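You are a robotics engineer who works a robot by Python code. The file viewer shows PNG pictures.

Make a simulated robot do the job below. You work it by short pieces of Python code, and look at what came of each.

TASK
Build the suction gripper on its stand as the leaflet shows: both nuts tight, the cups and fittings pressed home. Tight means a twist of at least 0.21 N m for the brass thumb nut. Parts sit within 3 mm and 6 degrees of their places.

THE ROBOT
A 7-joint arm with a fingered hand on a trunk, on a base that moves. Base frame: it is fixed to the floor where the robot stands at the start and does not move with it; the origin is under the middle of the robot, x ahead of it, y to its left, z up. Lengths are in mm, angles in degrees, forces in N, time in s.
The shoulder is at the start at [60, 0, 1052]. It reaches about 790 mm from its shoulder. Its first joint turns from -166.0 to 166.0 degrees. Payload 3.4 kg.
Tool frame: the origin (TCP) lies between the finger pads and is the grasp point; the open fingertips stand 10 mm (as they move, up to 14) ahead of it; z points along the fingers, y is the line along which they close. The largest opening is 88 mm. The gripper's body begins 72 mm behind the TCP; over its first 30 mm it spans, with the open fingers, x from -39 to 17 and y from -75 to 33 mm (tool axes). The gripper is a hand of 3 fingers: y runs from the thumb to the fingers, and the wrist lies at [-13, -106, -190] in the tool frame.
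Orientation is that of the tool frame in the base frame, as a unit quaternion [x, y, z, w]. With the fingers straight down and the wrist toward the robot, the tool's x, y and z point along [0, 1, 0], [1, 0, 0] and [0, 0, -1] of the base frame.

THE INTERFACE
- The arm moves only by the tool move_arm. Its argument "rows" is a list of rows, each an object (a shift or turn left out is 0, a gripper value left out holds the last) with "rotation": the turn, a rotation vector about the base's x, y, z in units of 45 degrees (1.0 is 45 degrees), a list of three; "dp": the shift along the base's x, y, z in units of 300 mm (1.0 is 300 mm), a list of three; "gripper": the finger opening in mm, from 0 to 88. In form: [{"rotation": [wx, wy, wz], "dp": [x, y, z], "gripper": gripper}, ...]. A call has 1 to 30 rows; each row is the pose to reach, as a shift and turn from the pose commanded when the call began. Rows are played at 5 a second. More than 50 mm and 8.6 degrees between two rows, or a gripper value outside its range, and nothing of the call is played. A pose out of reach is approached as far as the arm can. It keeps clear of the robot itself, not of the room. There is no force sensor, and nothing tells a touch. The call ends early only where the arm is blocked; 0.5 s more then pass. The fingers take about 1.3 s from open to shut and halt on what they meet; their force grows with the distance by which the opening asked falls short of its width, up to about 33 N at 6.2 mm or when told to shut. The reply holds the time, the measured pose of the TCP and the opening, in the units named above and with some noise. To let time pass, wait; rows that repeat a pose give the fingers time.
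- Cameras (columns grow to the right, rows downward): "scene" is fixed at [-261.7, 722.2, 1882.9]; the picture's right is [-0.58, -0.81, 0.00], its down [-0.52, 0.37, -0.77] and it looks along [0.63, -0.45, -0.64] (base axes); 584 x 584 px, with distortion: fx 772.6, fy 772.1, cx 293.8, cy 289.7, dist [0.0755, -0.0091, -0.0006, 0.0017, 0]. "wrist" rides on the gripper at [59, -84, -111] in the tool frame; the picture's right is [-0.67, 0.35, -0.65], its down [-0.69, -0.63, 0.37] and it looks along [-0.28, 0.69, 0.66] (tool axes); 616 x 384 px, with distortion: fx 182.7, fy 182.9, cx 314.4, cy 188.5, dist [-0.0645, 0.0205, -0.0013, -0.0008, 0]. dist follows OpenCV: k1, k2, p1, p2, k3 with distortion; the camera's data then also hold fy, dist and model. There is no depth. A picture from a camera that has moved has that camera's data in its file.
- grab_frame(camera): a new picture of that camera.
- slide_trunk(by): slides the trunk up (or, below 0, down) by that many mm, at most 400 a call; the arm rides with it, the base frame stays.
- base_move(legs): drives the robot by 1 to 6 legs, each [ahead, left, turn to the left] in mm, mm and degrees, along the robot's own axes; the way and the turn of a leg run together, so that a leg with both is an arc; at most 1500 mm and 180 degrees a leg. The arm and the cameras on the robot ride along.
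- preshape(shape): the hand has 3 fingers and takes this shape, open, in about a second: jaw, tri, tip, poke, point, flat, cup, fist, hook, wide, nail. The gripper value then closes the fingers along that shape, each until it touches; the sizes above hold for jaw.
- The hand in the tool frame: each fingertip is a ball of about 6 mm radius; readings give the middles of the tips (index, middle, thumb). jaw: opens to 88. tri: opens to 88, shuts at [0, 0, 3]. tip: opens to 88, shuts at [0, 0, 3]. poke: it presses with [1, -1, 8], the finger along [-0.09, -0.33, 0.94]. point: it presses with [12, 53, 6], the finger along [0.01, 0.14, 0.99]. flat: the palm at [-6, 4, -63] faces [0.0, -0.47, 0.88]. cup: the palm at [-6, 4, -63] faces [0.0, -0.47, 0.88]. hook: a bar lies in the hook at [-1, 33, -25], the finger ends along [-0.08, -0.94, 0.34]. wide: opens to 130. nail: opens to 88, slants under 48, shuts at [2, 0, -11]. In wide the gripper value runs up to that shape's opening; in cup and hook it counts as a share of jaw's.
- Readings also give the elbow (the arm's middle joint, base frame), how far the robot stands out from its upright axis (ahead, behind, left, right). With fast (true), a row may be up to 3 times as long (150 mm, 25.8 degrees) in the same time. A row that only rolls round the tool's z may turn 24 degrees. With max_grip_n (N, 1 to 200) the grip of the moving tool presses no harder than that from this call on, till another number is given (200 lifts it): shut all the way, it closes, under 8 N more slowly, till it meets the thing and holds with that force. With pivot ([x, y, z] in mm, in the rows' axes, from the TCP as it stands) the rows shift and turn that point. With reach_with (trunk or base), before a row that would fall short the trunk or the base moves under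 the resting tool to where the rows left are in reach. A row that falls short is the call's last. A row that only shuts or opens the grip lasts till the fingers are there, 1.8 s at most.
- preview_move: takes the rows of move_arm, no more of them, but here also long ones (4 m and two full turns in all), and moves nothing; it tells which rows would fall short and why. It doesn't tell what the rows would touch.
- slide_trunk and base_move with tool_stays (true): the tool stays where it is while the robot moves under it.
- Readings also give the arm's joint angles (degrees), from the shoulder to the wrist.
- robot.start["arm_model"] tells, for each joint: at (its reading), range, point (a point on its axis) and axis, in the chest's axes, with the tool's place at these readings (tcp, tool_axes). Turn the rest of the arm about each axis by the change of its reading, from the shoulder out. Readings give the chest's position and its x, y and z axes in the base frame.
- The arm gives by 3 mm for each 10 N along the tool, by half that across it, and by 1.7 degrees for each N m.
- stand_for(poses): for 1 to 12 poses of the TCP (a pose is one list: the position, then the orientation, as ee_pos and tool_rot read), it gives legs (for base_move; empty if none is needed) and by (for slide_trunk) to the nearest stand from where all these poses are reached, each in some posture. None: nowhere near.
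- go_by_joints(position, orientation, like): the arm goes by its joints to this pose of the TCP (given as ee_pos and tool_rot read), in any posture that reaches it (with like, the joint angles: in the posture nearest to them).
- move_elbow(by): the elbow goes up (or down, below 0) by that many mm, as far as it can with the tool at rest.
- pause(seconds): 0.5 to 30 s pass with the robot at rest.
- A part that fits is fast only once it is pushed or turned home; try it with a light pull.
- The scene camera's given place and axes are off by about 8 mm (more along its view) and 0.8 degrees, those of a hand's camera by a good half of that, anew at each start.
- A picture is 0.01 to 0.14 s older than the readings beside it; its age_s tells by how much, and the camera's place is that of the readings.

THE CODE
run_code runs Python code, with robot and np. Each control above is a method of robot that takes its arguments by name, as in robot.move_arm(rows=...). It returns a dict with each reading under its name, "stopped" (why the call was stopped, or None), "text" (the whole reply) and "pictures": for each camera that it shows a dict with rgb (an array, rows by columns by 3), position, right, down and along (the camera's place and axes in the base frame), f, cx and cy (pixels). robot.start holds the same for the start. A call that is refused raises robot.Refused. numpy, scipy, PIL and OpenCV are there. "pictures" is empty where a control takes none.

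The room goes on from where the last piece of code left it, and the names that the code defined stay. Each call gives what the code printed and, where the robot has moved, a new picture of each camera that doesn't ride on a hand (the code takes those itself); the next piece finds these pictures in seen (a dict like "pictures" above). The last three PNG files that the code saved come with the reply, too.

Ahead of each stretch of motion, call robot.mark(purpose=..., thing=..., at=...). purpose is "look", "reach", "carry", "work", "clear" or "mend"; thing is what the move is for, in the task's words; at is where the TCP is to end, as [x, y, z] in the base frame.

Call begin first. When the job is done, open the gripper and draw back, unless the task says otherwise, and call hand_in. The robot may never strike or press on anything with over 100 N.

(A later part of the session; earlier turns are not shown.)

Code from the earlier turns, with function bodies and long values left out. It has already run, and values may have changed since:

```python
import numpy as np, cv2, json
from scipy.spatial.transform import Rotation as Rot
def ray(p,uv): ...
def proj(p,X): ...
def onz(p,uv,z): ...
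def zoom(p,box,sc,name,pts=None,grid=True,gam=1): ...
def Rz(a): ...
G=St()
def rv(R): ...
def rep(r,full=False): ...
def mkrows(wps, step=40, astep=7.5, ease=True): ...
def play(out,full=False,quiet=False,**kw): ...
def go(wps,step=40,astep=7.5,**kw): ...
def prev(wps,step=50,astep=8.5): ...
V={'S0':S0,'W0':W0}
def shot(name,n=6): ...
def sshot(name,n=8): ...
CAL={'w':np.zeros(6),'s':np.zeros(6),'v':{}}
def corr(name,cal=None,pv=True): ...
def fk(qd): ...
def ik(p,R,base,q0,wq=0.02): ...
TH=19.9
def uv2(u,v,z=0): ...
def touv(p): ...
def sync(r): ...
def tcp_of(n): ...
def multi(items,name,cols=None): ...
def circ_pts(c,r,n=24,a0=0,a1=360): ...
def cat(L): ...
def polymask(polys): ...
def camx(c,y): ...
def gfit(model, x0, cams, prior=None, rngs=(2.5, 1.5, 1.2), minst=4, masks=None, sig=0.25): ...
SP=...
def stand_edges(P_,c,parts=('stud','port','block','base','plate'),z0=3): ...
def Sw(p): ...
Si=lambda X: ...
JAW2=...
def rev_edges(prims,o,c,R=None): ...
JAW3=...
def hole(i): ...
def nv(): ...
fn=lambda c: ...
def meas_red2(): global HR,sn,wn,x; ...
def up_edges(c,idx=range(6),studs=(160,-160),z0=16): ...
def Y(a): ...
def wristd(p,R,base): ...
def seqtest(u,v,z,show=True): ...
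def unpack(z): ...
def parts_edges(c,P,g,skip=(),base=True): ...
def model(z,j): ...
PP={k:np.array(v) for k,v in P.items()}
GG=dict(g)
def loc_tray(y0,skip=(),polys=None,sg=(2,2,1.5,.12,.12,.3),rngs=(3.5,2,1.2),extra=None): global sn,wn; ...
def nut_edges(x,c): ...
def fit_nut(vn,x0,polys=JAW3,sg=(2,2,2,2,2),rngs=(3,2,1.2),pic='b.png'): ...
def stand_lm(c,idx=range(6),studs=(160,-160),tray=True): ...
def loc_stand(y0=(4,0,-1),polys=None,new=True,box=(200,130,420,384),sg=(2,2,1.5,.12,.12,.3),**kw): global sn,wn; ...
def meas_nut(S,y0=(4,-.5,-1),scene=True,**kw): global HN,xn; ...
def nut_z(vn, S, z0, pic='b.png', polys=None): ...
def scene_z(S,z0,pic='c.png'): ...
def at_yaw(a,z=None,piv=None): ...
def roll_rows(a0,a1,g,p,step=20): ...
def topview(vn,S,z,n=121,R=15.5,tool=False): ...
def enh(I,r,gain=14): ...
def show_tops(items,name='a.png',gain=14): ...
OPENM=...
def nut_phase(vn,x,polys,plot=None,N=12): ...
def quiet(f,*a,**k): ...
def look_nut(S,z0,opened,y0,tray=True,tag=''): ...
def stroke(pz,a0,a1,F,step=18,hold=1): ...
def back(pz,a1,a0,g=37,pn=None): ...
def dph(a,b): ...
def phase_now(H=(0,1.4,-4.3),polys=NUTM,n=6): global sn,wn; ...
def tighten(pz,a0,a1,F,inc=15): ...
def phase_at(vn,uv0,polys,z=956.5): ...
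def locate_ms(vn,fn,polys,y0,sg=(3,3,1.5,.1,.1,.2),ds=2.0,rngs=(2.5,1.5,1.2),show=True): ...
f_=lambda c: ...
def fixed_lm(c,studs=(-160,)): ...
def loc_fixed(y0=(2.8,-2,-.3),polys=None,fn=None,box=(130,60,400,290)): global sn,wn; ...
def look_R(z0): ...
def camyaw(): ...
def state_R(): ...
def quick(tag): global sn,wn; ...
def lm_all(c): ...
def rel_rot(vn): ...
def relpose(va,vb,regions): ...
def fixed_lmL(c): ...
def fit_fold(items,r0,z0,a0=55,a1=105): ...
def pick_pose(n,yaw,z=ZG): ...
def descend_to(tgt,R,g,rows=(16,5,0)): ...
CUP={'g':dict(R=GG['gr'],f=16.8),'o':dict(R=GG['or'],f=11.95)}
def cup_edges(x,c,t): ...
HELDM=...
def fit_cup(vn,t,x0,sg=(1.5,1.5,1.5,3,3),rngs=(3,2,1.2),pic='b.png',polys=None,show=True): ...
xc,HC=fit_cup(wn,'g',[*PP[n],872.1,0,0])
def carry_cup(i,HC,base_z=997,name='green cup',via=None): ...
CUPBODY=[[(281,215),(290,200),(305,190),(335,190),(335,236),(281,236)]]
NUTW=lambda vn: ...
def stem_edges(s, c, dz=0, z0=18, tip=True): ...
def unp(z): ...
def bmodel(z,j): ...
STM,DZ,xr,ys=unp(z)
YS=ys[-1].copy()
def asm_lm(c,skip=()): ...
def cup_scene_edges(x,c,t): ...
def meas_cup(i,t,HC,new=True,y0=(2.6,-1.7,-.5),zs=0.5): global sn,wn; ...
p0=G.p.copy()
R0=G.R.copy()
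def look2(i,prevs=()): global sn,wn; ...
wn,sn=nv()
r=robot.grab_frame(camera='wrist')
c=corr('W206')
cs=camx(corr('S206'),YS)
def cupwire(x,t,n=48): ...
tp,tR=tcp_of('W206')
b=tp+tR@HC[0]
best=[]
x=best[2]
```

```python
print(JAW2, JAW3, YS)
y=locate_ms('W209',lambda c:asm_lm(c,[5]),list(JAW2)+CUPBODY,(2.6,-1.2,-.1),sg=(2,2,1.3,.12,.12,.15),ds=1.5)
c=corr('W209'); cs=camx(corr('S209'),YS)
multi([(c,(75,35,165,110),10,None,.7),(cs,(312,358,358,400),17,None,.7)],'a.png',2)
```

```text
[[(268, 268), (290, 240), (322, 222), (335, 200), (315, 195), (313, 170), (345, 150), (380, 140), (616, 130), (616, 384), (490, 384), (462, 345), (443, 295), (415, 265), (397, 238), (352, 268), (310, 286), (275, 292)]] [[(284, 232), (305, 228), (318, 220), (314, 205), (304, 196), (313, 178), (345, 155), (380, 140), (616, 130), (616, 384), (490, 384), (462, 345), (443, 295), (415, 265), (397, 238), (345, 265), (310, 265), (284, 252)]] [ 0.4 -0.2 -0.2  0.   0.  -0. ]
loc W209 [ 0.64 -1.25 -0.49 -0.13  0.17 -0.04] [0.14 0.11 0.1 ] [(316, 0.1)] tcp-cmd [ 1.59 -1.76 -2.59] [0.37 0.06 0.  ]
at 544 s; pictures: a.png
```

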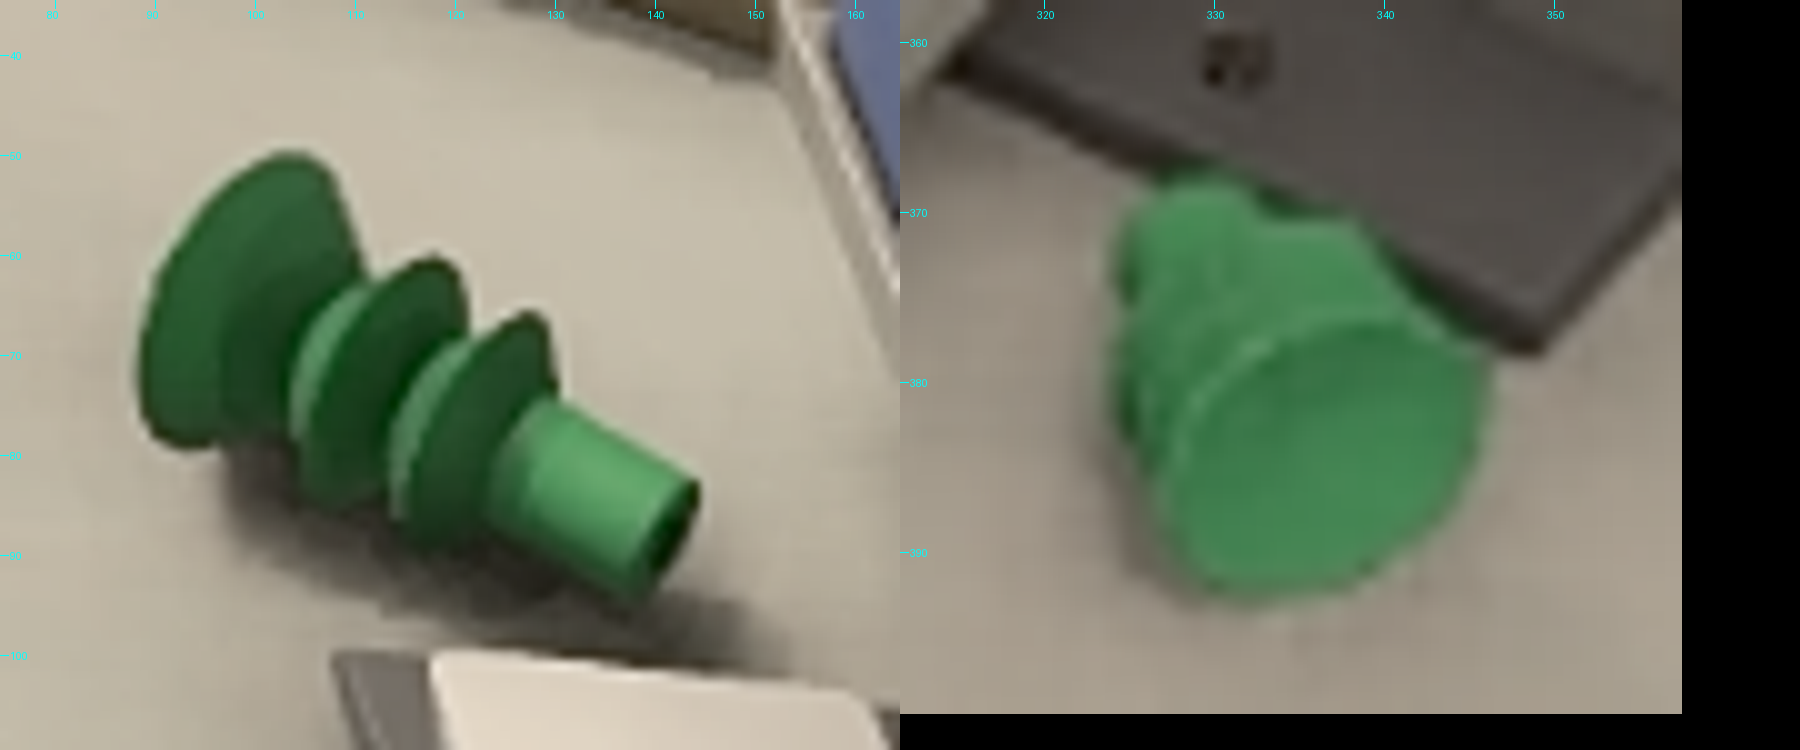

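```python
def tri(obs):
    A=np.zeros((3,3));b=np.zeros(3)
    for c_,uv in obs:
        d=ray(c_,uv); d=d/np.linalg.norm(d); M=np.eye(3)-np.outer(d,d); A+=M; b+=M@c_['position']
    return np.linalg.solve(A,b)
rim=tri([(c,(98,64.5)),(cs,(336.3,384.5))]); bs=tri([(c,(141.5,88.5)),(cs,(328,372.8))]); print(rim,bs,np.linalg.norm(rim-bs))
def axR(az,el):
    z=np.array([np.cos(np.radians(el))*np.cos(np.radians(az)),np.cos(np.radians(el))*np.sin(np.radians(az)),np.sin(np.radians(el))]); x=np.cross([0,0,1.],z); x/=np.linalg.norm(x); return np.c_[x,np.cross(z,x),z]
d=rim-bs; x0=np.r_[bs,np.degrees(np.arctan2(d[1],d[0])),np.degrees(np.arcsin(d[2]/np.linalg.norm(d)))]; print(x0)
def lying_edges(y,cc,j,f1=(16.8,18.1),f2=(16.8,26.1)):
    R=axR(y[3],y[4])
    if j==0: pr=[('near',19.02,37.2,85,20),('near',f1[0],f1[1],85,16),('near',f2[0],f2[1],85,16),('circ',8.85,0,16),('cyl',8.85,1.5,9,4)]
    else: pr=[('circ',19.02,37.2,36),('near',8.85,0,70,8),('side',f1[0],f1[1],50,95,4)]
    return rev_edges(pr,y[:3],cc,R)
cams=[c,cs]
x,sd,info=gfit(lambda y,j:(cams[j],)+lying_edges(y,cams[j],j),x0,cams,prior=lambda y:(y-x0)/np.array([4,4,4,10,10]),rngs=(3,2,1.2)); print(x,sd,info)
x1=np.r_[x,16.8,18.1,16.8,26.1]
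x2,sd,info=gfit(lambda y,j:(cams[j],)+lying_edges(y,cams[j],j,y[5:7],y[7:9]),x1,cams,prior=lambda y:(y-x1)/np.array([4,4,4,10,10,2,2,2,2]),rngs=(2,1.2)); print(x2,sd,info)
LY=x.copy(); R=axR(x[3],x[4])
for r_,z_ in((19.02,37.2),(16.8,26.1),(16.8,18.1),(8.85,0)): print(r_,z_,'centre',x[:3]+R[:,2]*z_,'lowest',x[2]+R[2,2]*z_-r_*np.cos(np.radians(x[4])))
multi([(c,(75,35,165,110),10,proj(c,lying_edges(x,c,0)[0]),.7),(cs,(312,358,358,400),17,proj(cs,lying_edges(x,cs,1)[0]),.7)],'a.png',2)
print('ghost',onz(c,(285,198),870),touv(onz(c,(285,198),870)),touv(x[:3]),Si(x[:3]))
```

```text
[496.2 119.2 867.6] [532.4 111.  862.7] 37.42002928773277
[532.4 111.  862.7 167.3   7.5]
[532.6 110.2 863.3 166.8   5.9] [0.1 0.1 0.1 0.2 0.3] [(70, 0.16), (49, 0.19)]
[532.6 110.2 863.3 166.8   6.2  16.8  18.2  16.8  26.2] [0.1 0.1 0.1 0.2 0.3 0.1 0.1 0.3 0.1] [(72, 0.15), (49, 0.2)]
19.02 37.2 centre [496.6 118.7 867.1] lowest 848.2249915745525
16.8 26.1 centre [507.3 116.1 866. ] lowest 849.2973988162785
16.8 18.1 centre [515.1 114.3 865.2] lowest 848.4787052278675
8.85 0 centre [532.6 110.2 863.3] lowest 854.5346720360634
ghost [732.3 -26.4 870. ] [ 679.6 -274.   870. ] [538.3 -77.7 863.3] [-51.5 127.9 -37.7]
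at 544 s; pictures: a.png
```

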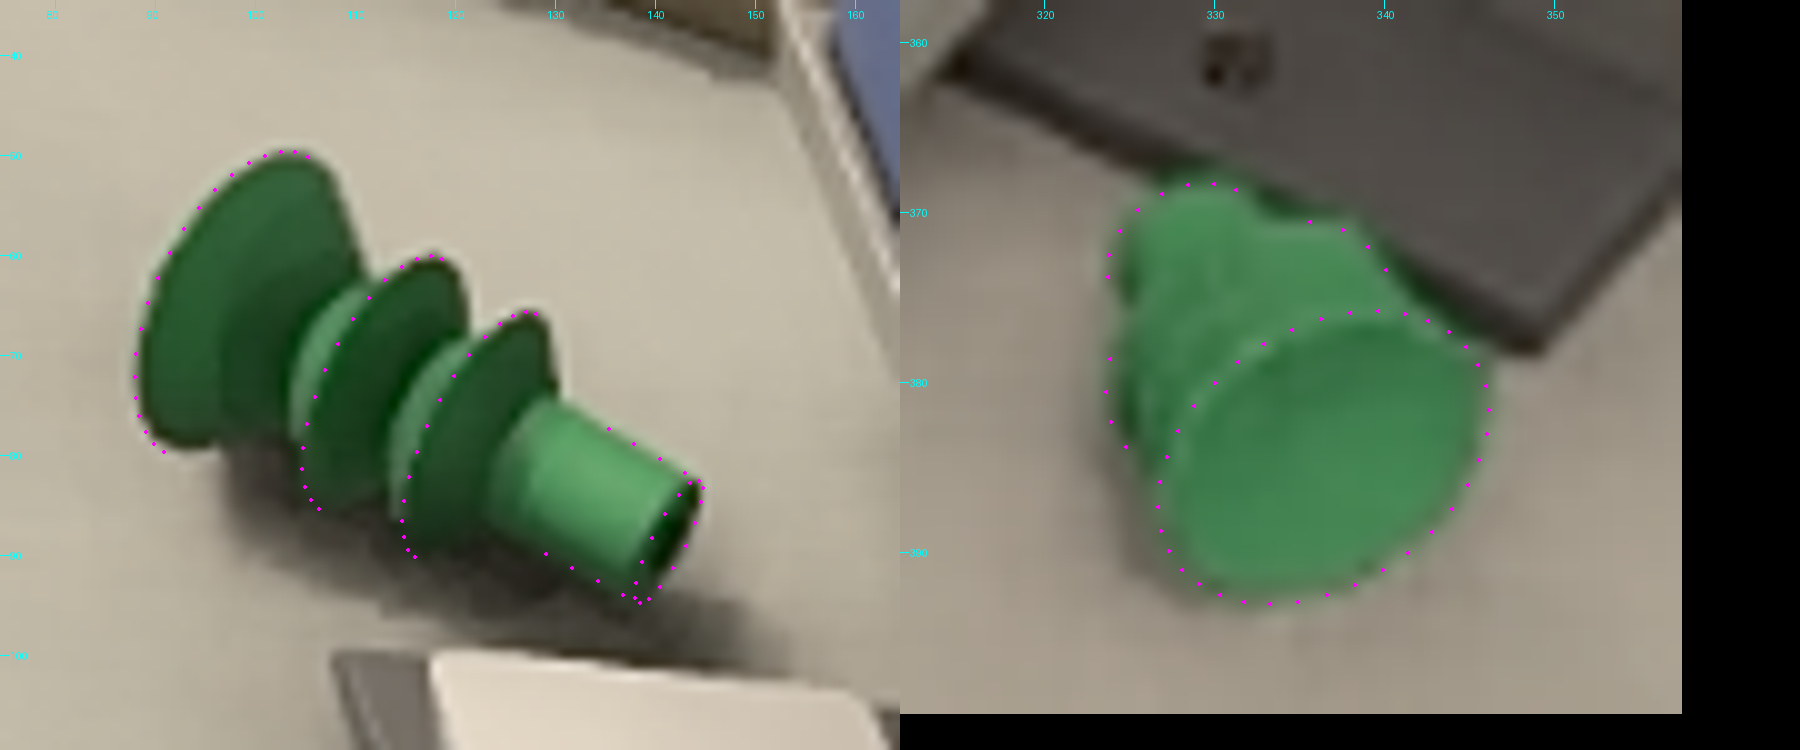

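```python
Jn=np.array(G.last['joint angles']); BASE=(179.8,-140.1,19.9,977.1)
print(ik(G.p,G.R,BASE,Jn),Jn)
def Ry_(a): return Rot.from_rotvec([0,np.radians(a),0]).as_matrix()
def YT(yaw,lean): return Y(yaw)@Ry_(-lean)   # lean>0: the hand's body leans to tool +x
print(YT(57,40)[:,2], Y(57)[:,0])
axc=axR(LY[3],LY[4])[:,2]; gc=LY[:3]+axc*25+[0,0,1.2]
for lean in(30,40,50):
    R=YT(LY[3]-90-TH,lean); q,e=ik(gc,R,BASE,Jn); print('pick',lean,q,round(e,2),np.round(fk(q)[2] if 0 else 0))
    for yaw in(0,15,30,45,60):
        R2=YT(yaw,lean-84); q2,e=ik([*STM[5,:2],1008],R2,BASE,Jn); print('   place',yaw,q2,round(e,2))
```

```text
(array([ -3.1,   6.6, -35.5,  98.2,  40.9,  63.1, -76.4]), np.float64(2.3274101509737452e-05)) [ -2.7   7.9 -35.5  97.5  42.4  63.2 -77.2]
[ 0.5  0.4 -0.8] [-0.8 -0.6  0. ]
pick 30 [ -18.1    2.2  -17.4  133.6   65.1   50.1 -163.2] 0.0 0
   place 0 [ 52.1  69.   69.6  34.6   0.1 115.  -30.9] 5.45
   place 15 [ 52.9  66.2  68.   41.2  -0.  115.  -39.1] 35.9
   place 30 [ 51.9  61.3  63.1  46.9  -0.  115.  -50.3] 64.86
   place 45 [ 46.6  52.6  51.   52.1  -0.  115.  -67.8] 89.54
   place 60 [ 27.8  41.2  21.1  57.   -0.  115.  -96.2] 103.68
pick 40 [ -92.8  -44.1  -85.9  140.5   10.2   18.8 -131.5] 0.0 0
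   place 0 [ 38.9  52.2  14.2  40.2  38.5 115.  -53.3] 0.01
   place 15 [ 50.4  62.2  62.4  39.1  -0.  115.  -48.1] 21.74
   place 30 [ 49.3  57.6  57.9  44.9  -0.  115.  -59.9] 47.76
   place 45 [ 44.7  50.6  47.7  50.1  -0.  115.  -76.1] 69.79
   place 60 [ 31.4  41.9  26.3  54.8  -0.  115.  -98.9] 83.69
pick 50 [ -89.7  -54.9  -87.1  146.4   -2.7    9.5 -132. ] 0.0 0
   place 0 [ 26.4  42.8 -13.5  51.8  51.4 111.6 -68.2] 0.0
   place 15 [ 47.8  59.3  57.5  36.6   0.  115.  -55.8] 5.5
   place 30 [ 47.2  55.4  54.2  42.6  -0.  115.  -67.7] 29.08
   place 45 [ 43.8  49.8  46.4  48.   -0.  115.  -82.7] 49.48
   place 60 [  34.8   42.8   31.3   52.6   -0.   115.  -101.8] 63.88
at 544 s; pictures: none, as the robot has not moved
```

```python
for lean in(35,40,45):
    for yaw in(-45,-30,-15,0):
        R2=YT(yaw,lean-84); q2,e=ik([*STM[5,:2],1008],R2,BASE,Jn); print(lean,'place',yaw,q2,round(e,2))
lean=38; Rp=YT(LY[3]-90-TH,lean); zt=Rp[:,2]
pre=gc-zt*55
wp=[(G.p+[0,0,25],Y(31),20),(uv2(590,-250,1035),YT(42,8),48),(uv2(520,-110,985),YT(54,28),48),(pre,Rp,48)]
print(touv(G.p),touv(pre),touv(gc))
prev(wp+[(gc,Rp,48)])
q=Jn.copy()
for p_,R_,g_ in mkrows(wp+[(gc,Rp,48)]):
    q,e=ik(p_,R_,BASE,q); print(np.round(touv(p_)),q,round(e,1),'cam',np.round(touv(p_+R_@[59,-84,-111])),'wr',np.round(touv(p_+R_@[-13,-106,-190])))
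```

```text
35 place -45 [ 17.   23.4 -31.2  91.4  69.6  87.6 -51.2] 0.0
35 place -30 [ 24.5  32.7 -22.7  76.1  65.5  99.3 -53.6] 0.0
35 place -15 [ 30.3  42.7 -12.4  58.3  59.4 109.7 -54. ] 0.0
35 place 0 [ 50.2  65.6  61.9  33.7   4.  115.  -36.3] 0.13
40 place -45 [ 13.9  21.1 -33.3  92.3  66.8  84.3 -52.2] 0.0
40 place -30 [ 21.4  30.3 -25.5  77.9  63.8  96.6 -56. ] 0.0
40 place -15 [ 27.6  39.7 -16.   61.4  58.6 107.2 -57.9] 0.0
40 place 0 [ 38.9  52.2  14.2  40.2  38.5 115.  -53.3] 0.01
45 place -45 [ 10.7  18.7 -35.1  93.4  63.8  80.6 -53. ] 0.0
45 place -30 [ 18.2  27.8 -28.1  79.9  61.9  93.5 -58.3] 0.0
45 place -15 [ 24.5  36.7 -19.5  64.7  57.7 104.4 -61.7] 0.0
45 place 0 [ 29.4  47.1  -8.8  46.2  51.2 115.  -62.8] 0.0
[ 587.5 -314.5 1002.8] [485.1 -73.9 910.4] [517.5 -64.1 867.1]
every row is in reach
fingertips at the last pose, as now bent (base frame): [[506.0, 115.0, 861.0], [515.0, 121.0, 869.0], [513.0, 112.0, 865.0]]
[ 587. -314. 1006.] [ -0.9   9.7 -35.1  94.3  43.4  69.6 -83.4] 0.0 cam [ 485. -318. 1117.] wr [ 511. -389. 1196.]
[ 587. -314. 1010.] [  1.6  12.9 -34.2  90.1  45.1  76.  -89.5] 0.0 cam [ 486. -331. 1121.] wr [ 521. -398. 1200.]
[ 587. -314. 1013.] [  4.2  16.1 -32.8  85.6  46.1  82.2 -94.9] 0.0 cam [ 489. -344. 1124.] wr [ 532. -406. 1203.]
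[ 587. -314. 1017.] [  7.1  19.2 -30.7  80.8  46.5  88.1 -99.8] 0.0 cam [ 494. -356. 1128.] wr [ 544. -412. 1207.]
[ 587. -314. 1021.] [  10.3   22.2  -27.6   75.7   46.    93.6 -104.1] 0.0 cam [ 500. -368. 1132.] wr [ 557. -417. 1211.]
[ 587. -314. 1024.] [  14.    25.   -23.3   70.4   44.6   98.7 -108. ] 0.0 cam [ 507. -378. 1135.] wr [ 570. -420. 1214.]
[ 587. -314. 1028.] [  18.1   27.8  -17.6   64.8   42.2  103.4 -111.2] 0.0 cam [ 516. -388. 1139.] wr [ 584. -421. 1218.]
[ 589. -282. 1031.] [  16.9   23.   -12.7   70.6   40.2   99.5 -114.6] 0.0 cam [ 517. -362. 1138.] wr [ 582. -389. 1221.]
[ 590. -250. 1035.] [  15.6   19.    -8.8   75.1   39.2   96.2 -117.9] 0.0 cam [ 519. -336. 1137.] wr [ 580. -356. 1225.]
[ 576. -222. 1025.] [  14.4   11.7   -6.5   86.9   39.6   89.5 -122.4] 0.0 cam [ 502. -312. 1121.] wr [ 557. -331. 1213.]
[ 562. -194. 1015.] [  13.1    5.4   -4.7   97.    40.9   83.6 -126.8] 0.0 cam [ 485. -288. 1105.] wr [ 535. -306. 1200.]
[ 548. -166. 1005.] [  11.5   -0.3   -3.1  106.    42.9   78.1 -131.1] 0.0 cam [ 469. -264. 1088.] wr [ 513. -281. 1187.]
[ 534. -138.  995.] [   9.5   -5.5   -1.7  114.1   45.5   72.8 -135.5] 0.0 cam [ 454. -241. 1072.] wr [ 491. -256. 1173.]
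[ 520. -110.  985.] [   6.7  -10.2   -0.6  121.4   48.7   67.7 -139.9] 0.0 cam [ 439. -217. 1055.] wr [ 470. -232. 1159.]
[508. -98. 960.] [   4.4  -12.5   -1.6  129.4   52.9   62.2 -147.3] 0.0 cam [ 425. -207. 1024.] wr [ 451. -223. 1129.]
[497. -86. 935.] [   0.9  -14.    -3.5  136.7   58.2   56.9 -155.8] 0.0 cam [ 412. -197.  993.] wr [ 432. -215. 1099.]
[485. -74. 910.] [  -4.   -14.3   -6.5  143.5   64.8   51.8 -165.9] 0.0 cam [ 399. -187.  962.] wr [ 414. -206. 1068.]
[501. -69. 889.] [  -9.6   -7.2  -11.   141.6   69.6   49.1 -172. ] 0.0 cam [ 416. -183.  940.] wr [ 430. -201. 1046.]
[517. -64. 867.] [ -91.7  -21.2  -88.4  139.1   54.5   31.3 -165.9] 0.0 cam [ 432. -178.  918.] wr [ 446. -196. 1025.]
at 544 s; pictures: scene
```

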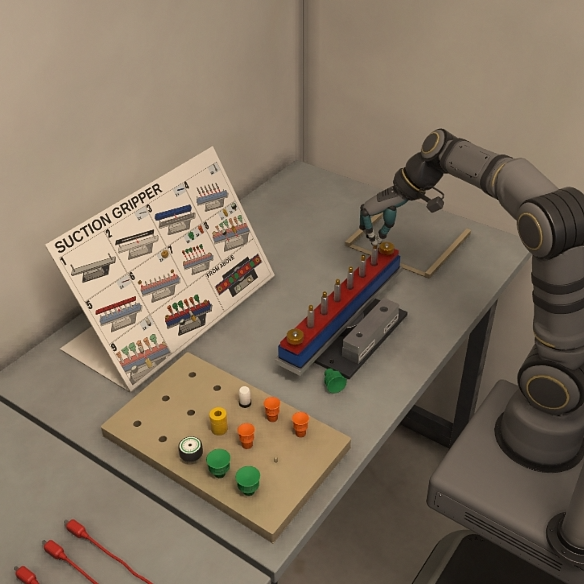

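```python
R0=np.array([[0,1,0],[1,0,0],[0,0,-1.]]); print(rv(Y(30)@G.R.T))
import types,dis
def gnames(co):
    s={i.argval for i in dis.get_instructions(co) if i.opname=='LOAD_GLOBAL'}
    for k in co.co_consts:
        if isinstance(k,types.CodeType): s|=gnames(k)
    return s
mine={'p0','R','c','cs','x','y','u','v','it','E','b','d','tp','tR','best','cams','rim','bs','tri','axR','LY','Jn','BASE','gc','pre','wp','q','e','lean','Rp','zt','axc','R0','R2','x0','x1','x2','s','w','r','f','j'}
for n,f_ in list(globals().items()):
    if isinstance(f_,types.FunctionType):
        k=gnames(f_.__code__)&mine
        if k: print(n,k,end='; ')
print()
for lean in(30,40,50):
    R=YT(LY[3]-90-TH,lean); q,e=ik(gc,R,BASE,Jn); print('pick',lean,q,round(e,2))
    for yaw in(-15,0,15,30,45):
        R2=YT(yaw,lean-84); q2,e=ik([*STM[5,:2],1008],R2,BASE,Jn); print('   place',yaw,q2,round(e,2))
```

```text
[0. 0. 0.]
Rdown {'R0'}; pose {'q'}; BA {'tri'}; mdl {'cams'}; fit_gasket {'R0'}; fit_part {'R0'}; meas_red {'x'}; meas_red2 {'x'}; model {'cs'}; E {'cams'}; lying_edges {'axR'}; 
pick 30 [-37.6 -10.9 -14.3 147.   37.6  -3.4 -83.2] 0.23
   place -15 [  8.6  11.7 -38.3 109.2  76.   70.9 -46.2] 0.0
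   place 0 [ 17.4  22.4 -31.6  95.5  73.5  86.4 -49.3] 0.0
   place 15 [ 25.1  31.9 -23.   80.   68.9  98.3 -51. ] 0.0
   place 30 [ 31.3  42.  -12.6  62.2  62.5 108.5 -50.7] 0.0
   place 45 [ 44.5  57.2  26.6  38.5  35.1 115.  -41.4] 0.01
pick 40 [ -0.3  -9.7  28.7 147.   47.8  -9.6 -90.1] 12.37
   place -15 [  3.3   7.1 -39.7 108.8  66.5  62.6 -43.6] 0.0
   place 0 [ 11.2  17.9 -35.4  96.6  67.3  79.6 -50.5] 0.0
   place 15 [ 19.1  27.4 -28.2  82.8  65.1  92.8 -55. ] 0.0
   place 30 [ 25.7  36.5 -19.3  67.1  60.6 103.8 -57.5] 0.0
   place 45 [ 30.6  47.2  -8.7  48.1  54.  114.5 -57.9] 0.0
pick 50 [ 35.1 -13.4  70.9 147.   53.8 -17.8 -90.7] 22.05
   place -15 [ -0.6   2.6 -38.6 108.6  54.9  54.4 -38.8] 0.0
   place 0 [  5.   13.  -38.   98.3  59.8  71.7 -50.6] 0.0
   place 15 [ 12.5  22.3 -32.7  86.3  60.3  85.9 -58.4] 0.0
   place 30 [ 19.4  30.8 -25.5  72.9  58.   97.7 -63.8] 0.0
   place 45 [ 24.9  39.6 -16.7  57.5  53.3 108.2 -67.5] 0.0
at 544 s; pictures: none, as the robot has not moved
```

```python
for dz in(0,50,100,150):
    Bs=(179.8,-140.1,19.9,977.1+dz)
    for lean in(25,32,40):
        R=YT(LY[3]-90-TH,lean); o=[]
        for p_ in(gc-R[:,2]*45,gc):
            q,e=ik(p_,R,Bs,np.array([-10,-10,-10,135,40,20,-90.])); o.append((q.round(0).tolist(),round(e,1)))
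        q2,e=ik([*STM[5,:2],1008],YT(10,lean-84),Bs,Jn)
        print(dz,lean,o,'place',q2.round(0),round(e,1))
    for nm,p_,R_ in(('st5',[*STM[5,:2],1005],Y(30)),('st0',[*STM[0,:2],1005],Y(30)),('g1',[*PP['g1'],897],Y(50)),('g2',[*PP['g2'],897],Y(50)),('ga',[501,411,895],Y(70))):
        q2,e=ik(p_,R_,Bs,Jn); print('    ',nm,q2.round(0),round(e,1))
```

```text
0 25 [([-8.0, -20.0, 15.0, 144.0, 35.0, 14.0, -73.0], np.float64(0.0)), ([-39.0, -10.0, -19.0, 145.0, 52.0, 3.0, -97.0], np.float64(0.0))] place [ 26.  31. -23.  85.  73.  97. -49.] 0.0
0 32 [([21.0, -29.0, 44.0, 147.0, 69.0, 16.0, -101.0], np.float64(1.7)), ([-60.0, -13.0, -34.0, 147.0, 65.0, -9.0, -113.0], np.float64(2.8))] place [ 22.  28. -27.  86.  70.  94. -51.] 0.0
0 40 [([49.0, -70.0, 68.0, 147.0, 96.0, 46.0, -105.0], np.float64(12.7)), ([0.0, -10.0, 29.0, 147.0, 47.0, -10.0, -90.0], np.float64(12.4))] place [ 17.  24. -31.  88.  66.  89. -54.] 0.0
     st5 [ -3.   8. -36.  97.  42.  64. -77.] 0.0
     st0 [-18.  -4. -11. 109.  19.  42. -34.] 0.0
     g1 [-79.  23. -33. 100.  25.  25. -17.] 0.0
     g2 [-68.  31. -29.  88.  33.  30. -27.] 0.0
     ga [-47.  43. -17.  65.  43.  47. -55.] 0.0
50 25 [([13.0, -13.0, 35.0, 147.0, 92.0, 9.0, -129.0], np.float64(1.9)), ([-107.0, 33.0, -90.0, 147.0, 118.0, 35.0, -143.0], np.float64(0.0))] place [ 26.  35. -22.  88.  73.  94. -56.] 0.0
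50 32 [([-19.0, -9.0, 11.0, 147.0, 68.0, -5.0, -107.0], np.float64(12.2)), ([62.0, 45.0, 90.0, 147.0, 57.0, -41.0, -128.0], np.float64(7.9))] place [ 22.  32. -26.  90.  71.  90. -58.] 0.0
50 40 [([26.0, -13.0, 62.0, 147.0, 63.0, -9.0, -95.0], np.float64(21.8)), ([55.0, 59.0, 88.0, 147.0, 51.0, -60.0, -134.0], np.float64(16.4))] place [ 17.  28. -29.  92.  68.  85. -61.] 0.0
     st5 [ -2.  10. -35. 103.  46.  58. -84.] 0.0
     st0 [-21.  -2. -14. 116.  24.  34. -40.] 0.0
     g1 [-78.  28. -31. 103.  38.  19. -29.] 0.0
     g2 [-66.  35. -27.  91.  41.  24. -34.] 0.0
     ga [-46.  47. -14.  69.  46.  41. -61.] 0.0
100 25 [([63.0, 43.0, 89.0, 147.0, 62.0, -34.0, -127.0], np.float64(7.0)), ([3.0, 14.0, 23.0, 146.0, -5.0, -23.0, -43.0], np.float64(0.0))] place [ 28.  40. -20.  89.  74.  91. -62.] 0.0
100 32 [([55.0, 59.0, 89.0, 147.0, 57.0, -56.0, -134.0], np.float64(16.4)), ([55.0, 63.0, 76.0, 147.0, 39.0, -53.0, -128.0], np.float64(5.7))] place [ 24.  37. -24.  92.  72.  87. -65.] 0.0
100 40 [([45.0, 67.0, 85.0, 147.0, 49.0, -73.0, -132.0], np.float64(24.0)), ([52.0, 79.0, 76.0, 147.0, 31.0, -71.0, -139.0], np.float64(12.3))] place [ 19.  32. -27.  95.  70.  82. -68.] 0.0
     st5 [  0.  14. -33. 108.  53.  53. -93.] 0.0
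     st0 [-24.   2. -18. 121.  35.  26. -51.] 0.0
     g1 [-71.  33. -23. 104.  51.  12. -42.] 0.0
     g2 [-62.  40. -21.  92.  50.  18. -44.] 0.0
     ga [-44.  51. -11.  70.  50.  36. -66.] 0.0
150 25 [([55.0, 60.0, 76.0, 147.0, 43.0, -46.0, -124.0], np.float64(4.8)), ([3.0, 29.0, 21.0, 144.0, -1.0, -33.0, -52.0], np.float64(0.0))] place [ 29.  47. -18.  89.  75.  89. -67.] 0.0
150 32 [([54.0, 84.0, 77.0, 147.0, 36.0, -69.0, -141.0], np.float64(12.8)), ([-9.0, 29.0, 14.0, 145.0, 6.0, -42.0, -56.0], np.float64(0.0))] place [ 26.  43. -21.  93.  74.  84. -71.] 0.0
150 40 [([45.0, 84.0, 72.0, 147.0, 27.0, -80.0, -135.0], np.float64(17.5)), ([-19.0, 32.0, 9.0, 146.0, 14.0, -52.0, -61.0], np.float64(0.0))] place [ 21.  38. -24.  97.  73.  79. -74.] 0.0
     st5 [   3.   20.  -30.  112.   61.   49. -102.] 0.0
     st0 [-24.   9. -18. 124.  54.  21. -70.] 0.0
     g1 [-58.  39.  -7. 103.  62.   2. -57.] 0.0
     g2 [-56.  46. -13.  92.  58.  11. -54.] 0.0
     ga [-42.  57.  -8.  70.  54.  31. -72.] 0.0
at 544 s; pictures: none, as the robot has not moved
```

```python
for du,dv,dz in((0,0,-60),(0,0,-100),(-50,0,0),(-40,-30,0),(-60,-20,0)):
    sh=Rz(TH)@[du,dv,0]; Bs=(179.8+sh[0],-140.1+sh[1],19.9,977.1+dz); print('==',du,dv,dz)
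    for lean in(30,40):
        R=YT(LY[3]-90-TH,lean); o=[]
        for p_ in(gc-R[:,2]*45,gc):
            q,e=ik(p_,R,Bs,np.array([-10,-10,-10,135,40,20,-90.])); o.append((q.round(0).tolist(),round(float(e),1)))
        q2,e=ik([*STM[5,:2],1008],YT(0,lean-84),Bs,Jn)
        print(lean,o,'place',q2.round(0),round(e,1))
    for nm,p_,R_ in(('st5',[*STM[5,:2],1040],Y(30)),('st0',[*STM[0,:2],1005],Y(30)),('g1',[*PP['g1'],897],Y(50)),('ga',[501,411,895],Y(70)),('pL',Sw([-64,45,935]) if 0 else [549,28,935],Y(70)),('pR',[580,-57,935],Y(70))):
        q2,e=ik(p_,R_,Bs,Jn); print('    ',nm,q2.round(0),round(e,1),end='')
    print()
```

```text
== 0 0 -60
30 [([1.0, -30.0, 23.0, 140.0, 28.0, 23.0, -64.0], 0.0), ([-3.0, -21.0, 18.0, 142.0, 32.0, 14.0, -73.0], 0.0)] place [ 16.  19. -33.  89.  72.  90. -40.] 0.0
40 [([8.0, -37.0, 36.0, 145.0, 33.0, 16.0, -67.0], 0.0), ([6.0, -25.0, 31.0, 147.0, 39.0, 4.0, -79.0], 0.0)] place [ 11.  15. -37.  89.  65.  84. -41.] 0.0
     st5 [ -2.   9. -37.  78.  39.  79. -66.] 0.0     st0 [-18.  -5. -10.  98.  16.  53. -29.] 0.0     g1 [-73.  17. -25.  94.  11.  34.  -6.] 0.0     ga [-48.  42. -19.  58.  40.  56. -49.] 0.0     pL [-13.  -4. -25. 110.  37.  72. -93.] 0.0     pR [  -4.    4.  -32.  102.   39.   83. -106.] 0.0
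== 0 0 -100
30 [([2.0, -32.0, 22.0, 134.0, 24.0, 32.0, -61.0], 0.0), ([-0.0, -26.0, 19.0, 137.0, 27.0, 22.0, -67.0], 0.0)] place [ 17.  18. -33.  82.  71.  93. -34.] 0.0
40 [([8.0, -40.0, 32.0, 139.0, 28.0, 25.0, -63.0], 0.0), ([8.0, -31.0, 30.0, 142.0, 31.0, 14.0, -71.0], 0.0)] place [ 11.  15. -37.  82.  64.  88. -35.] 0.0
     st5 [  1.  12. -37.  67.  40.  86. -62.] 0.0     st0 [-19.  -4. -11.  90.  15.  60. -26.] 0.0     g1 [-68.  15. -20.  88.   7.  41.  -3.] 0.0     ga [-47.  42. -21.  49.  39.  62. -45.] 0.0     pL [-13.  -5. -24. 103.  35.  77. -88.] 0.0     pR [  -4.    3.  -32.   96.   38.   88. -101.] 0.0
== -50 0 0
30 [([-3.0, -10.0, 18.0, 137.0, 30.0, 7.0, -73.0], 0.0), ([-10.0, -1.0, 8.0, 137.0, 124.0, 4.0, -171.0], 0.0)] place [ 20.  30. -26.  84.  76.  84. -44.] 0.0
40 [([-12.0, -11.0, 17.0, 143.0, 64.0, -9.0, -108.0], 0.0), ([-22.0, -1.0, 1.0, 141.0, 25.0, -14.0, -75.0], 0.0)] place [ 14.  26. -30.  85.  70.  79. -46.] 0.0
     st5 [  0.  19. -34.  78.  45.  72. -71.] 0.0     st0 [-27.   7. -23.  97.  25.  45. -38.] 0.0     g1 [-69.  29. -29.  90.  32.  30. -26.] 0.0     ga [-42.  57. -20.  42.  45.  57. -52.] 0.0     pL [ -11.   11.  -24.  105.   46.   67. -102.] 0.0     pR [   1.   17.  -27.   98.   46.   77. -112.] 0.0
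== -40 -30 0
30 [([16.0, -12.0, 43.0, 136.0, 27.0, 7.0, -63.0], 0.0), ([-23.0, -0.0, 2.0, 136.0, 33.0, -3.0, -76.0], 0.0)] place [ 14.  24. -29.  92.  76.  81. -45.] 0.0
40 [([-24.0, -9.0, 13.0, 141.0, 79.0, -15.0, -119.0], 0.0), ([-25.0, 0.0, 5.0, 140.0, 45.0, -16.0, -89.0], 0.0)] place [  8.  21. -32.  93.  69.  75. -46.] 0.0
     st5 [ -5.  13. -34.  85.  41.  67. -67.] 0.0     st0 [-29.   5. -20.  98.  20.  43. -31.] 0.0     g1 [-74.  34. -32.  85.  32.  31. -21.] 0.0     ga [-44.  62. -22.  33.  45.  59. -46.] 0.0     pL [-14.   8. -22. 109.  45.  63. -98.] 0.0     pR [  -4.   13.  -27.  103.   45.   73. -109.] 0.0
== -60 -20 0
30 [([10.0, -7.0, 34.0, 133.0, 17.0, 6.0, -58.0], 0.0), ([15.0, 3.0, 38.0, 133.0, 20.0, -2.0, -66.0], 0.0)] place [ 17.  29. -26.  85.  76.  82. -43.] 0.0
40 [([-21.0, -6.0, 11.0, 138.0, 73.0, -12.0, -116.0], 0.0), ([-23.0, 3.0, 4.0, 137.0, 36.0, -14.0, -83.0], 0.0)] place [ 11.  25. -30.  86.  70.  76. -44.] 0.0
     st5 [ -2.  19. -34.  78.  44.  70. -68.] 0.0     st0 [-30.  10. -25.  93.  25.  45. -35.] 0.0     g1 [-69.  35. -31.  83.  34.  32. -24.] 0.0     ga [-38.  72. -23.  14.  45.  65. -41.] 1.5     pL [-12.  13. -22. 103.  46.  65. -99.] 0.0     pR [  -2.   18.  -26.   97.   46.   75. -109.] 0.0
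at 544 s; pictures: none, as the robot has not moved
```

```python
LEAN=36; Rp=YT(LY[3]-90-TH,LEAN); axc=axR(LY[3],LY[4])[:,2]
def lying_tcp(ly,Rp,z0=30.):
    a=axR(ly[3],ly[4])[:,2]; at=Rp.T@a; n=np.array([-at[2],0,at[0]])
    return ly[:3]+a*z0-Rp@(n*0.6+np.array([-.3,1.4,0]))
gc=lying_tcp(LY,Rp); pre=gc-Rp[:,2]*48-[1.6,-2,-2.5]
print(touv(gc),touv(pre))
robot.mark(purpose='mend',thing='green cup',at=list(gc))
wp=[(G.p+[0,0,8],Y(30),6),(G.p+Rz(TH)@[-8,14,30],YT(33,4),24),(uv2(530,-180,1030),YT(46,22),48),(pre+[0,0,80],Rp,48),(pre+[0,0,80],Rp,48)]
prev(wp)
r=go(wp,step=42,full=True)
if not r['stopped']:
    r=robot.slide_trunk(by=-80); print(r['text'][:300]); sync(r); rep(r,True)
    wn,sn=nv(); shot(wn); sshot(sn); print(wn); zoom(V[wn],(0,0,616,384),1.8,'b.png',gam=.8)
```

```text
[512.4 -62.4 866.8] [487.9 -44.6 908.2]
every row is in reach
fingertips at the last pose, as now bent (base frame): [[472.0, 125.0, 982.0], [483.0, 122.0, 990.0], [475.0, 118.0, 986.0]]
t 547.1 pos [476.6 124.2 987. ] err [ 2.6  0.1 -1.2] rerr [-0.1, 0.02, 0.12] w 46.7 stop None
  J [-8.4, -31.8, 19.7, 139.2, 5.1, 21.8, -43.2] elb [130.3, -162.9, 1216.4] base [179.8, -140.1, 19.9] chest [176.3, -142.8, 977.8] tips [[5.3, 30.1, 3.4], [-8.1, 29.6, 3.5], [-0.1, -31.3, 2.5]]
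t: 548.6
ee_pos: [476.7, 124.3, 907.9]
tool_rot: [0.108, 0.945, -0.036, 0.307]
width: 46.7
shape: jaw
fingertips: [[5.3, 30.1, 3.4], [-8.1, 29.6, 3.5], [-0.1, -31.3, 2.5]]
joint angles: [-9.1, -31.8, 19.1, 139.0, 4.2, 22.0, -42.5]
elbow: [130.4, -167.0, 1136.9]
trunk travel left (down, up): [-371.0,
t 548.6 pos [476.7 124.3 907.9] err [0. 0. 0.] rerr [0.0, 0.0, 0.0] w 46.7 stop None
  J [-9.1, -31.8, 19.1, 139.0, 4.2, 22.0, -42.5] elb [130.4, -167.0, 1136.9] base [179.8, -140.1, 19.9] chest [175.3, -143.1, 896.5] tips [[5.3, 30.1, 3.4], [-8.1, 29.6, 3.5], [-0.1, -31.3, 2.5]]
W210
at 549 s; pictures: scene, b.png
```

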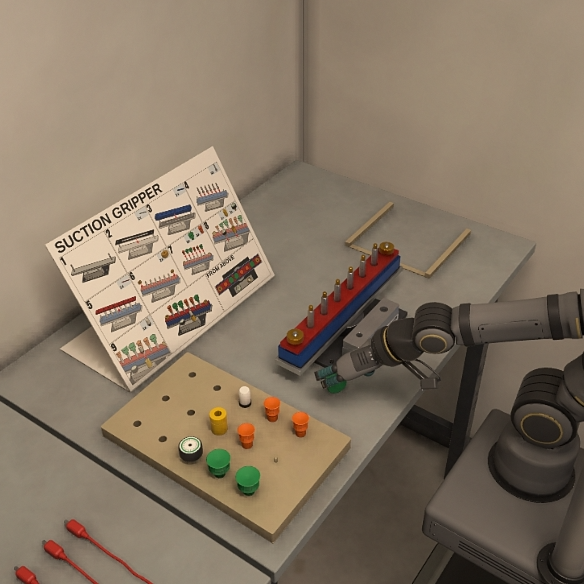

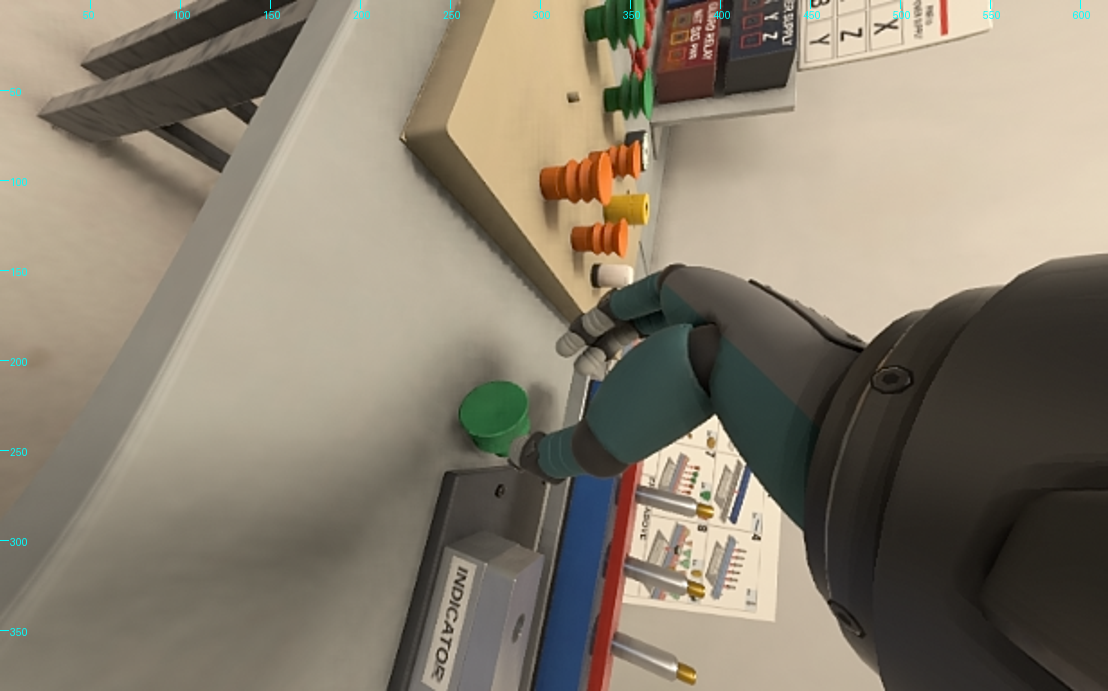

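```python
SKIP=['nutA','nutB','g3']
print(OPENM)
fn=lambda c:cat([parts_edges(c,PP,GG,SKIP+['ga']),stand_edges(SP,c,('port','block','base'))]+[stem_edges(STM[i],c,DZ) for i in range(3)])
HM=[[(280,255),(290,238),(322,232),(335,212),(318,210),(306,195),(315,178),(345,155),(380,140),(616,130),(616,384),(490,384),(462,345),(443,295),(415,265),(397,238),(345,268),(305,272)]]
y=locate_ms('W210',fn,HM,(1,-1,-1),sg=(2.5,2.5,2,.15,.15,.2),ds=2.0); ok=gfit.ok[0]; c=corr('W210')
def lying_edges2(y,cc):
    return rev_edges([('circ',19.02,37.2,40),('side',16.8,18.1,30,110,6),('near',8.85,0,90,8),('cyl',8.85,1.5,5,2)],y[:3],cc,axR(y[3],y[4]))
c9=corr('W209'); cs9=camx(corr('S209'),YS); cams=[c9,cs9,c]
x,sd,info=gfit(lambda y,j:(cams[j],)+(lying_edges(y,cams[j],j) if j<2 else lying_edges2(y,c)),LY,cams,prior=lambda y:(y-LY)/np.array([4,4,4,10,10]),masks=[None,None,polymask(HM)],rngs=(3,2,1.2)); print(LY,x,info)
x3,sd,info=gfit(lambda y,j:(c,)+lying_edges2(y,c),LY,[c],prior=lambda y:(y-LY)/np.array([2,2,1,1.5,1]),masks=[polymask(HM)],rngs=(3,2,1.2)); print(x3,sd,info)
multi([(c,(220,0,420,384),2.6,proj(c,fn(c)[0][ok]),.8),(c,(245,200,315,270),12,proj(c,lying_edges2(x3,c)[0]),.7)],'a.png',2)
zoom(c,(290,0,380,170),7,'b.png',gam=.8)
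```

```text
[[(280, 240), (290, 232), (300, 232), (318, 229), (327, 222), (330, 208), (338, 196), (346, 187), (362, 178), (372, 150), (420, 140), (616, 120), (616, 384), (470, 384), (440, 300), (395, 235), (350, 268), (305, 268)]]
loc W210 [ 1.7  -0.25 -1.42 -0.   -0.07  0.07] [0.12 0.16 0.17] [(274, 0.18)] tcp-cmd [ 1.69 -1.55 -0.31] [ 0.11 -0.1   0.15]
[532.6 110.2 863.3 166.8   5.9] [533.  109.5 864.  166.3   4.2] [(69, 0.18), (49, 0.21), (50, 0.22)]
[534.5 109.7 862.9 165.8   4.4] [0.4 0.2 0.4 0.3 0.4] [(49, 0.2)]
at 549 s; pictures: a.png, b.png
```

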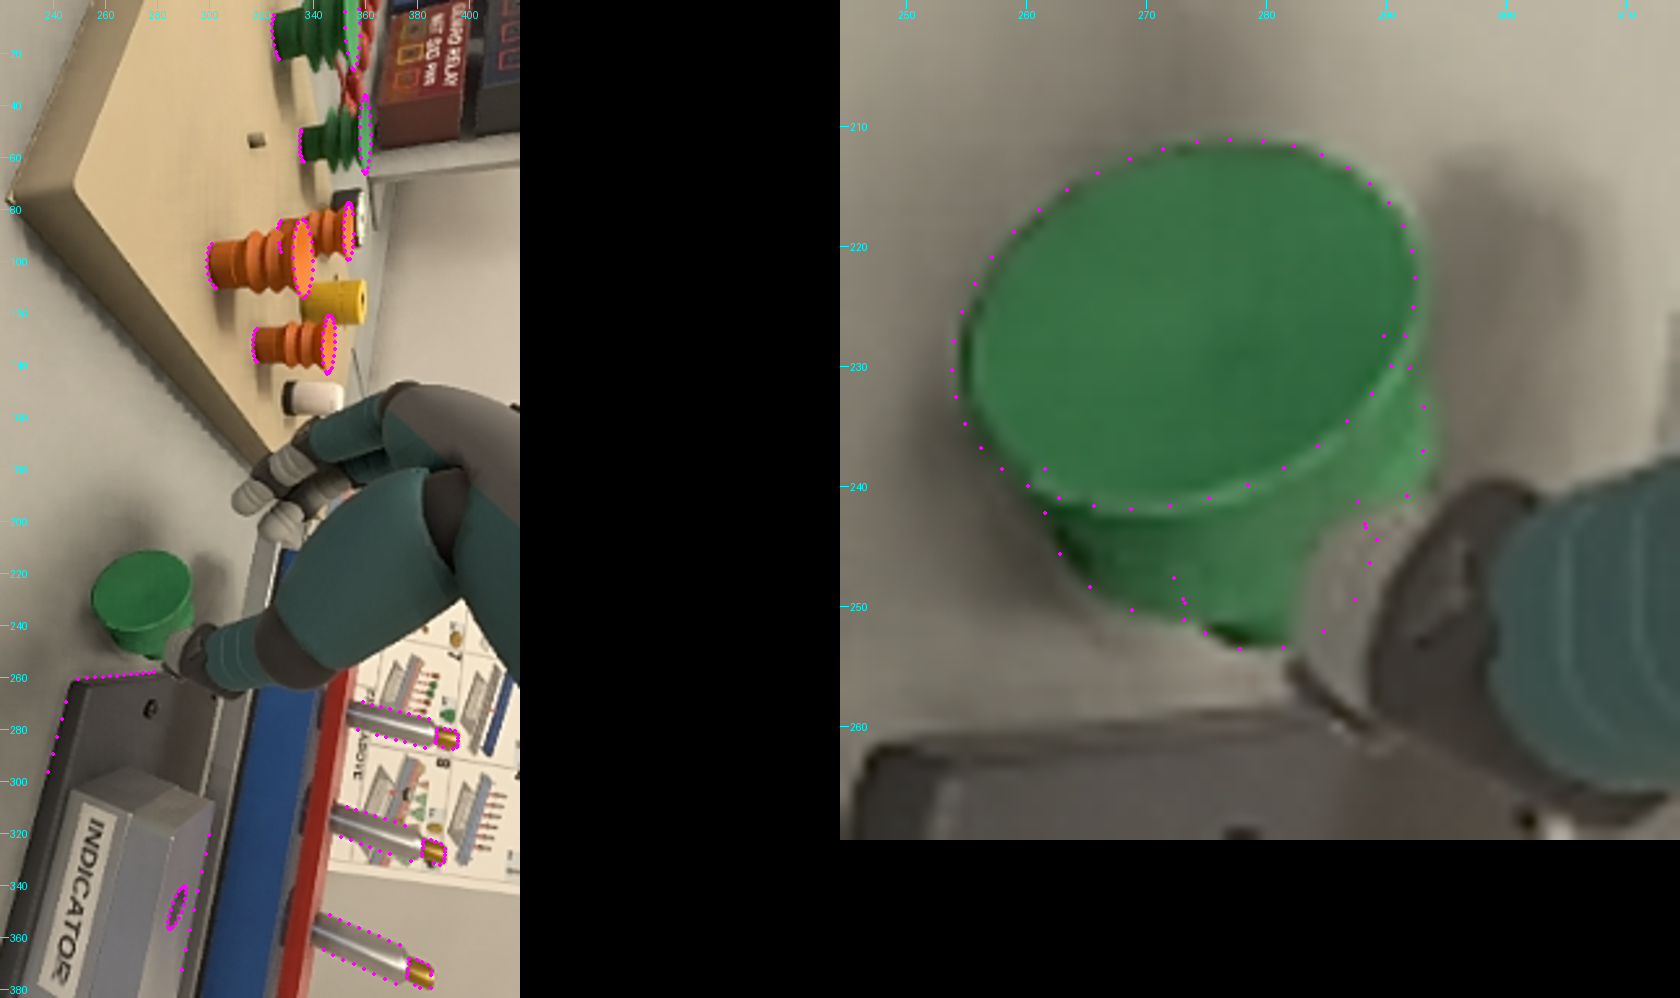

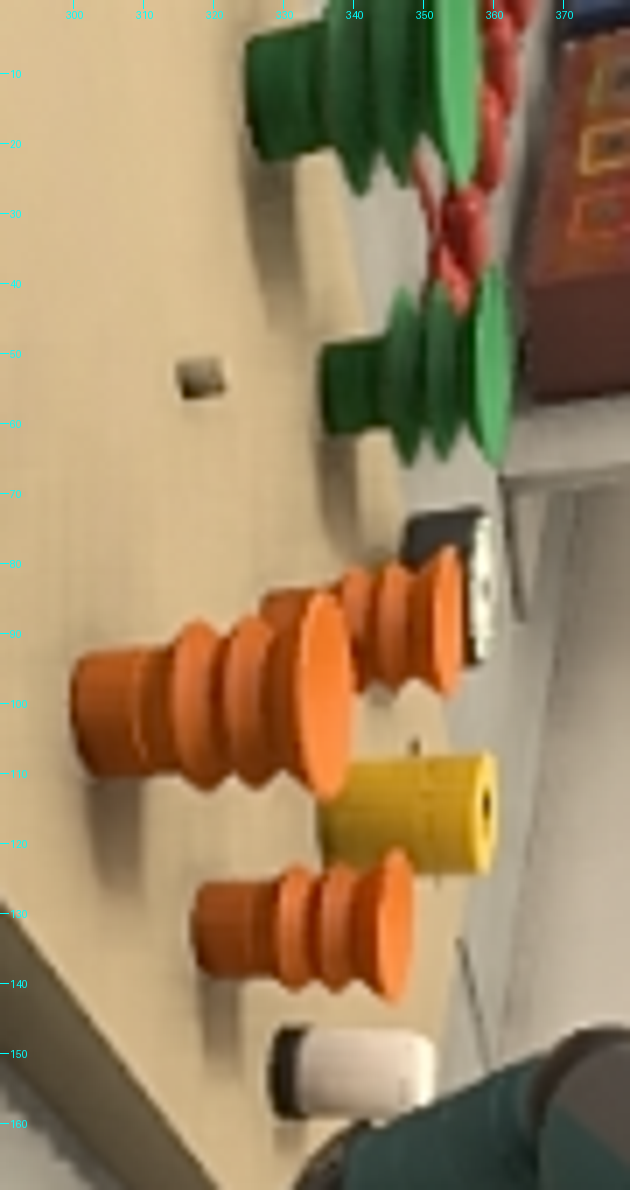

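```python
LY=np.r_[533.4,109.6,863.8,166.3,4.8]
Rp2=YT(LY[3]-90-TH,LEAN); tgt=lying_tcp(LY,Rp2); tp,tR=tcp_of('W210'); p1=G.p+(tgt-tp); print(tgt,p1)
robot.mark(purpose='mend',thing='green cup',at=list(p1))
zt=Rp2[:,2]
r=play([(p1-zt*h,Rp2,48) for h in(32,16,6,1,0,0)],full=True)
wn,sn=nv(); shot(wn); print(wn)
y=locate_ms(wn,fn,HM,(1.7,-.3,-1.4),sg=(2.5,2.5,2,.15,.15,.2),ds=2.0); c=corr(wn); ok=gfit.ok[0]
print('tcp-target',tcp_of(wn)[0]-tgt, 'in tool',Rp2.T@(tcp_of(wn)[0]-tgt))
multi([(c,(220,0,420,384),2.6,proj(c,fn(c)[0][ok]),.8),(c,(265,175,355,265),9,proj(c,lying_edges2(LY,c)[0]),.7)],'a.png',2)
```

```text
[503.8 115.4 866.7] [502.1 116.9 867. ]
t 549.9 pos [501.9 116.7 867.5] err [-0.2 -0.2  0.5] rerr [-0.08, -0.13, 0.15] w 46.7 stop None
  J [-8.3, -24.5, 16.7, 142.6, 3.0, 11.5, -44.8] elb [157.4, -151.3, 1146.8] base [179.8, -140.1, 19.9] chest [175.3, -143.1, 896.6] tips [[5.3, 30.1, 3.4], [-8.1, 29.6, 3.5], [-0.1, -31.3, 2.5]]
W211
loc W211 [ 2.24 -2.56 -2.    0.05 -0.25  0.15] [0.16 0.23 0.15] [(201, 0.24)] tcp-cmd [ 2.14 -1.67 -1.07] [ 0.03 -0.33  0.37]
tcp-target [ 0.4 -0.1 -0.8] in tool [ 0.1 -0.   0.9]
at 550 s; pictures: scene, a.png
```

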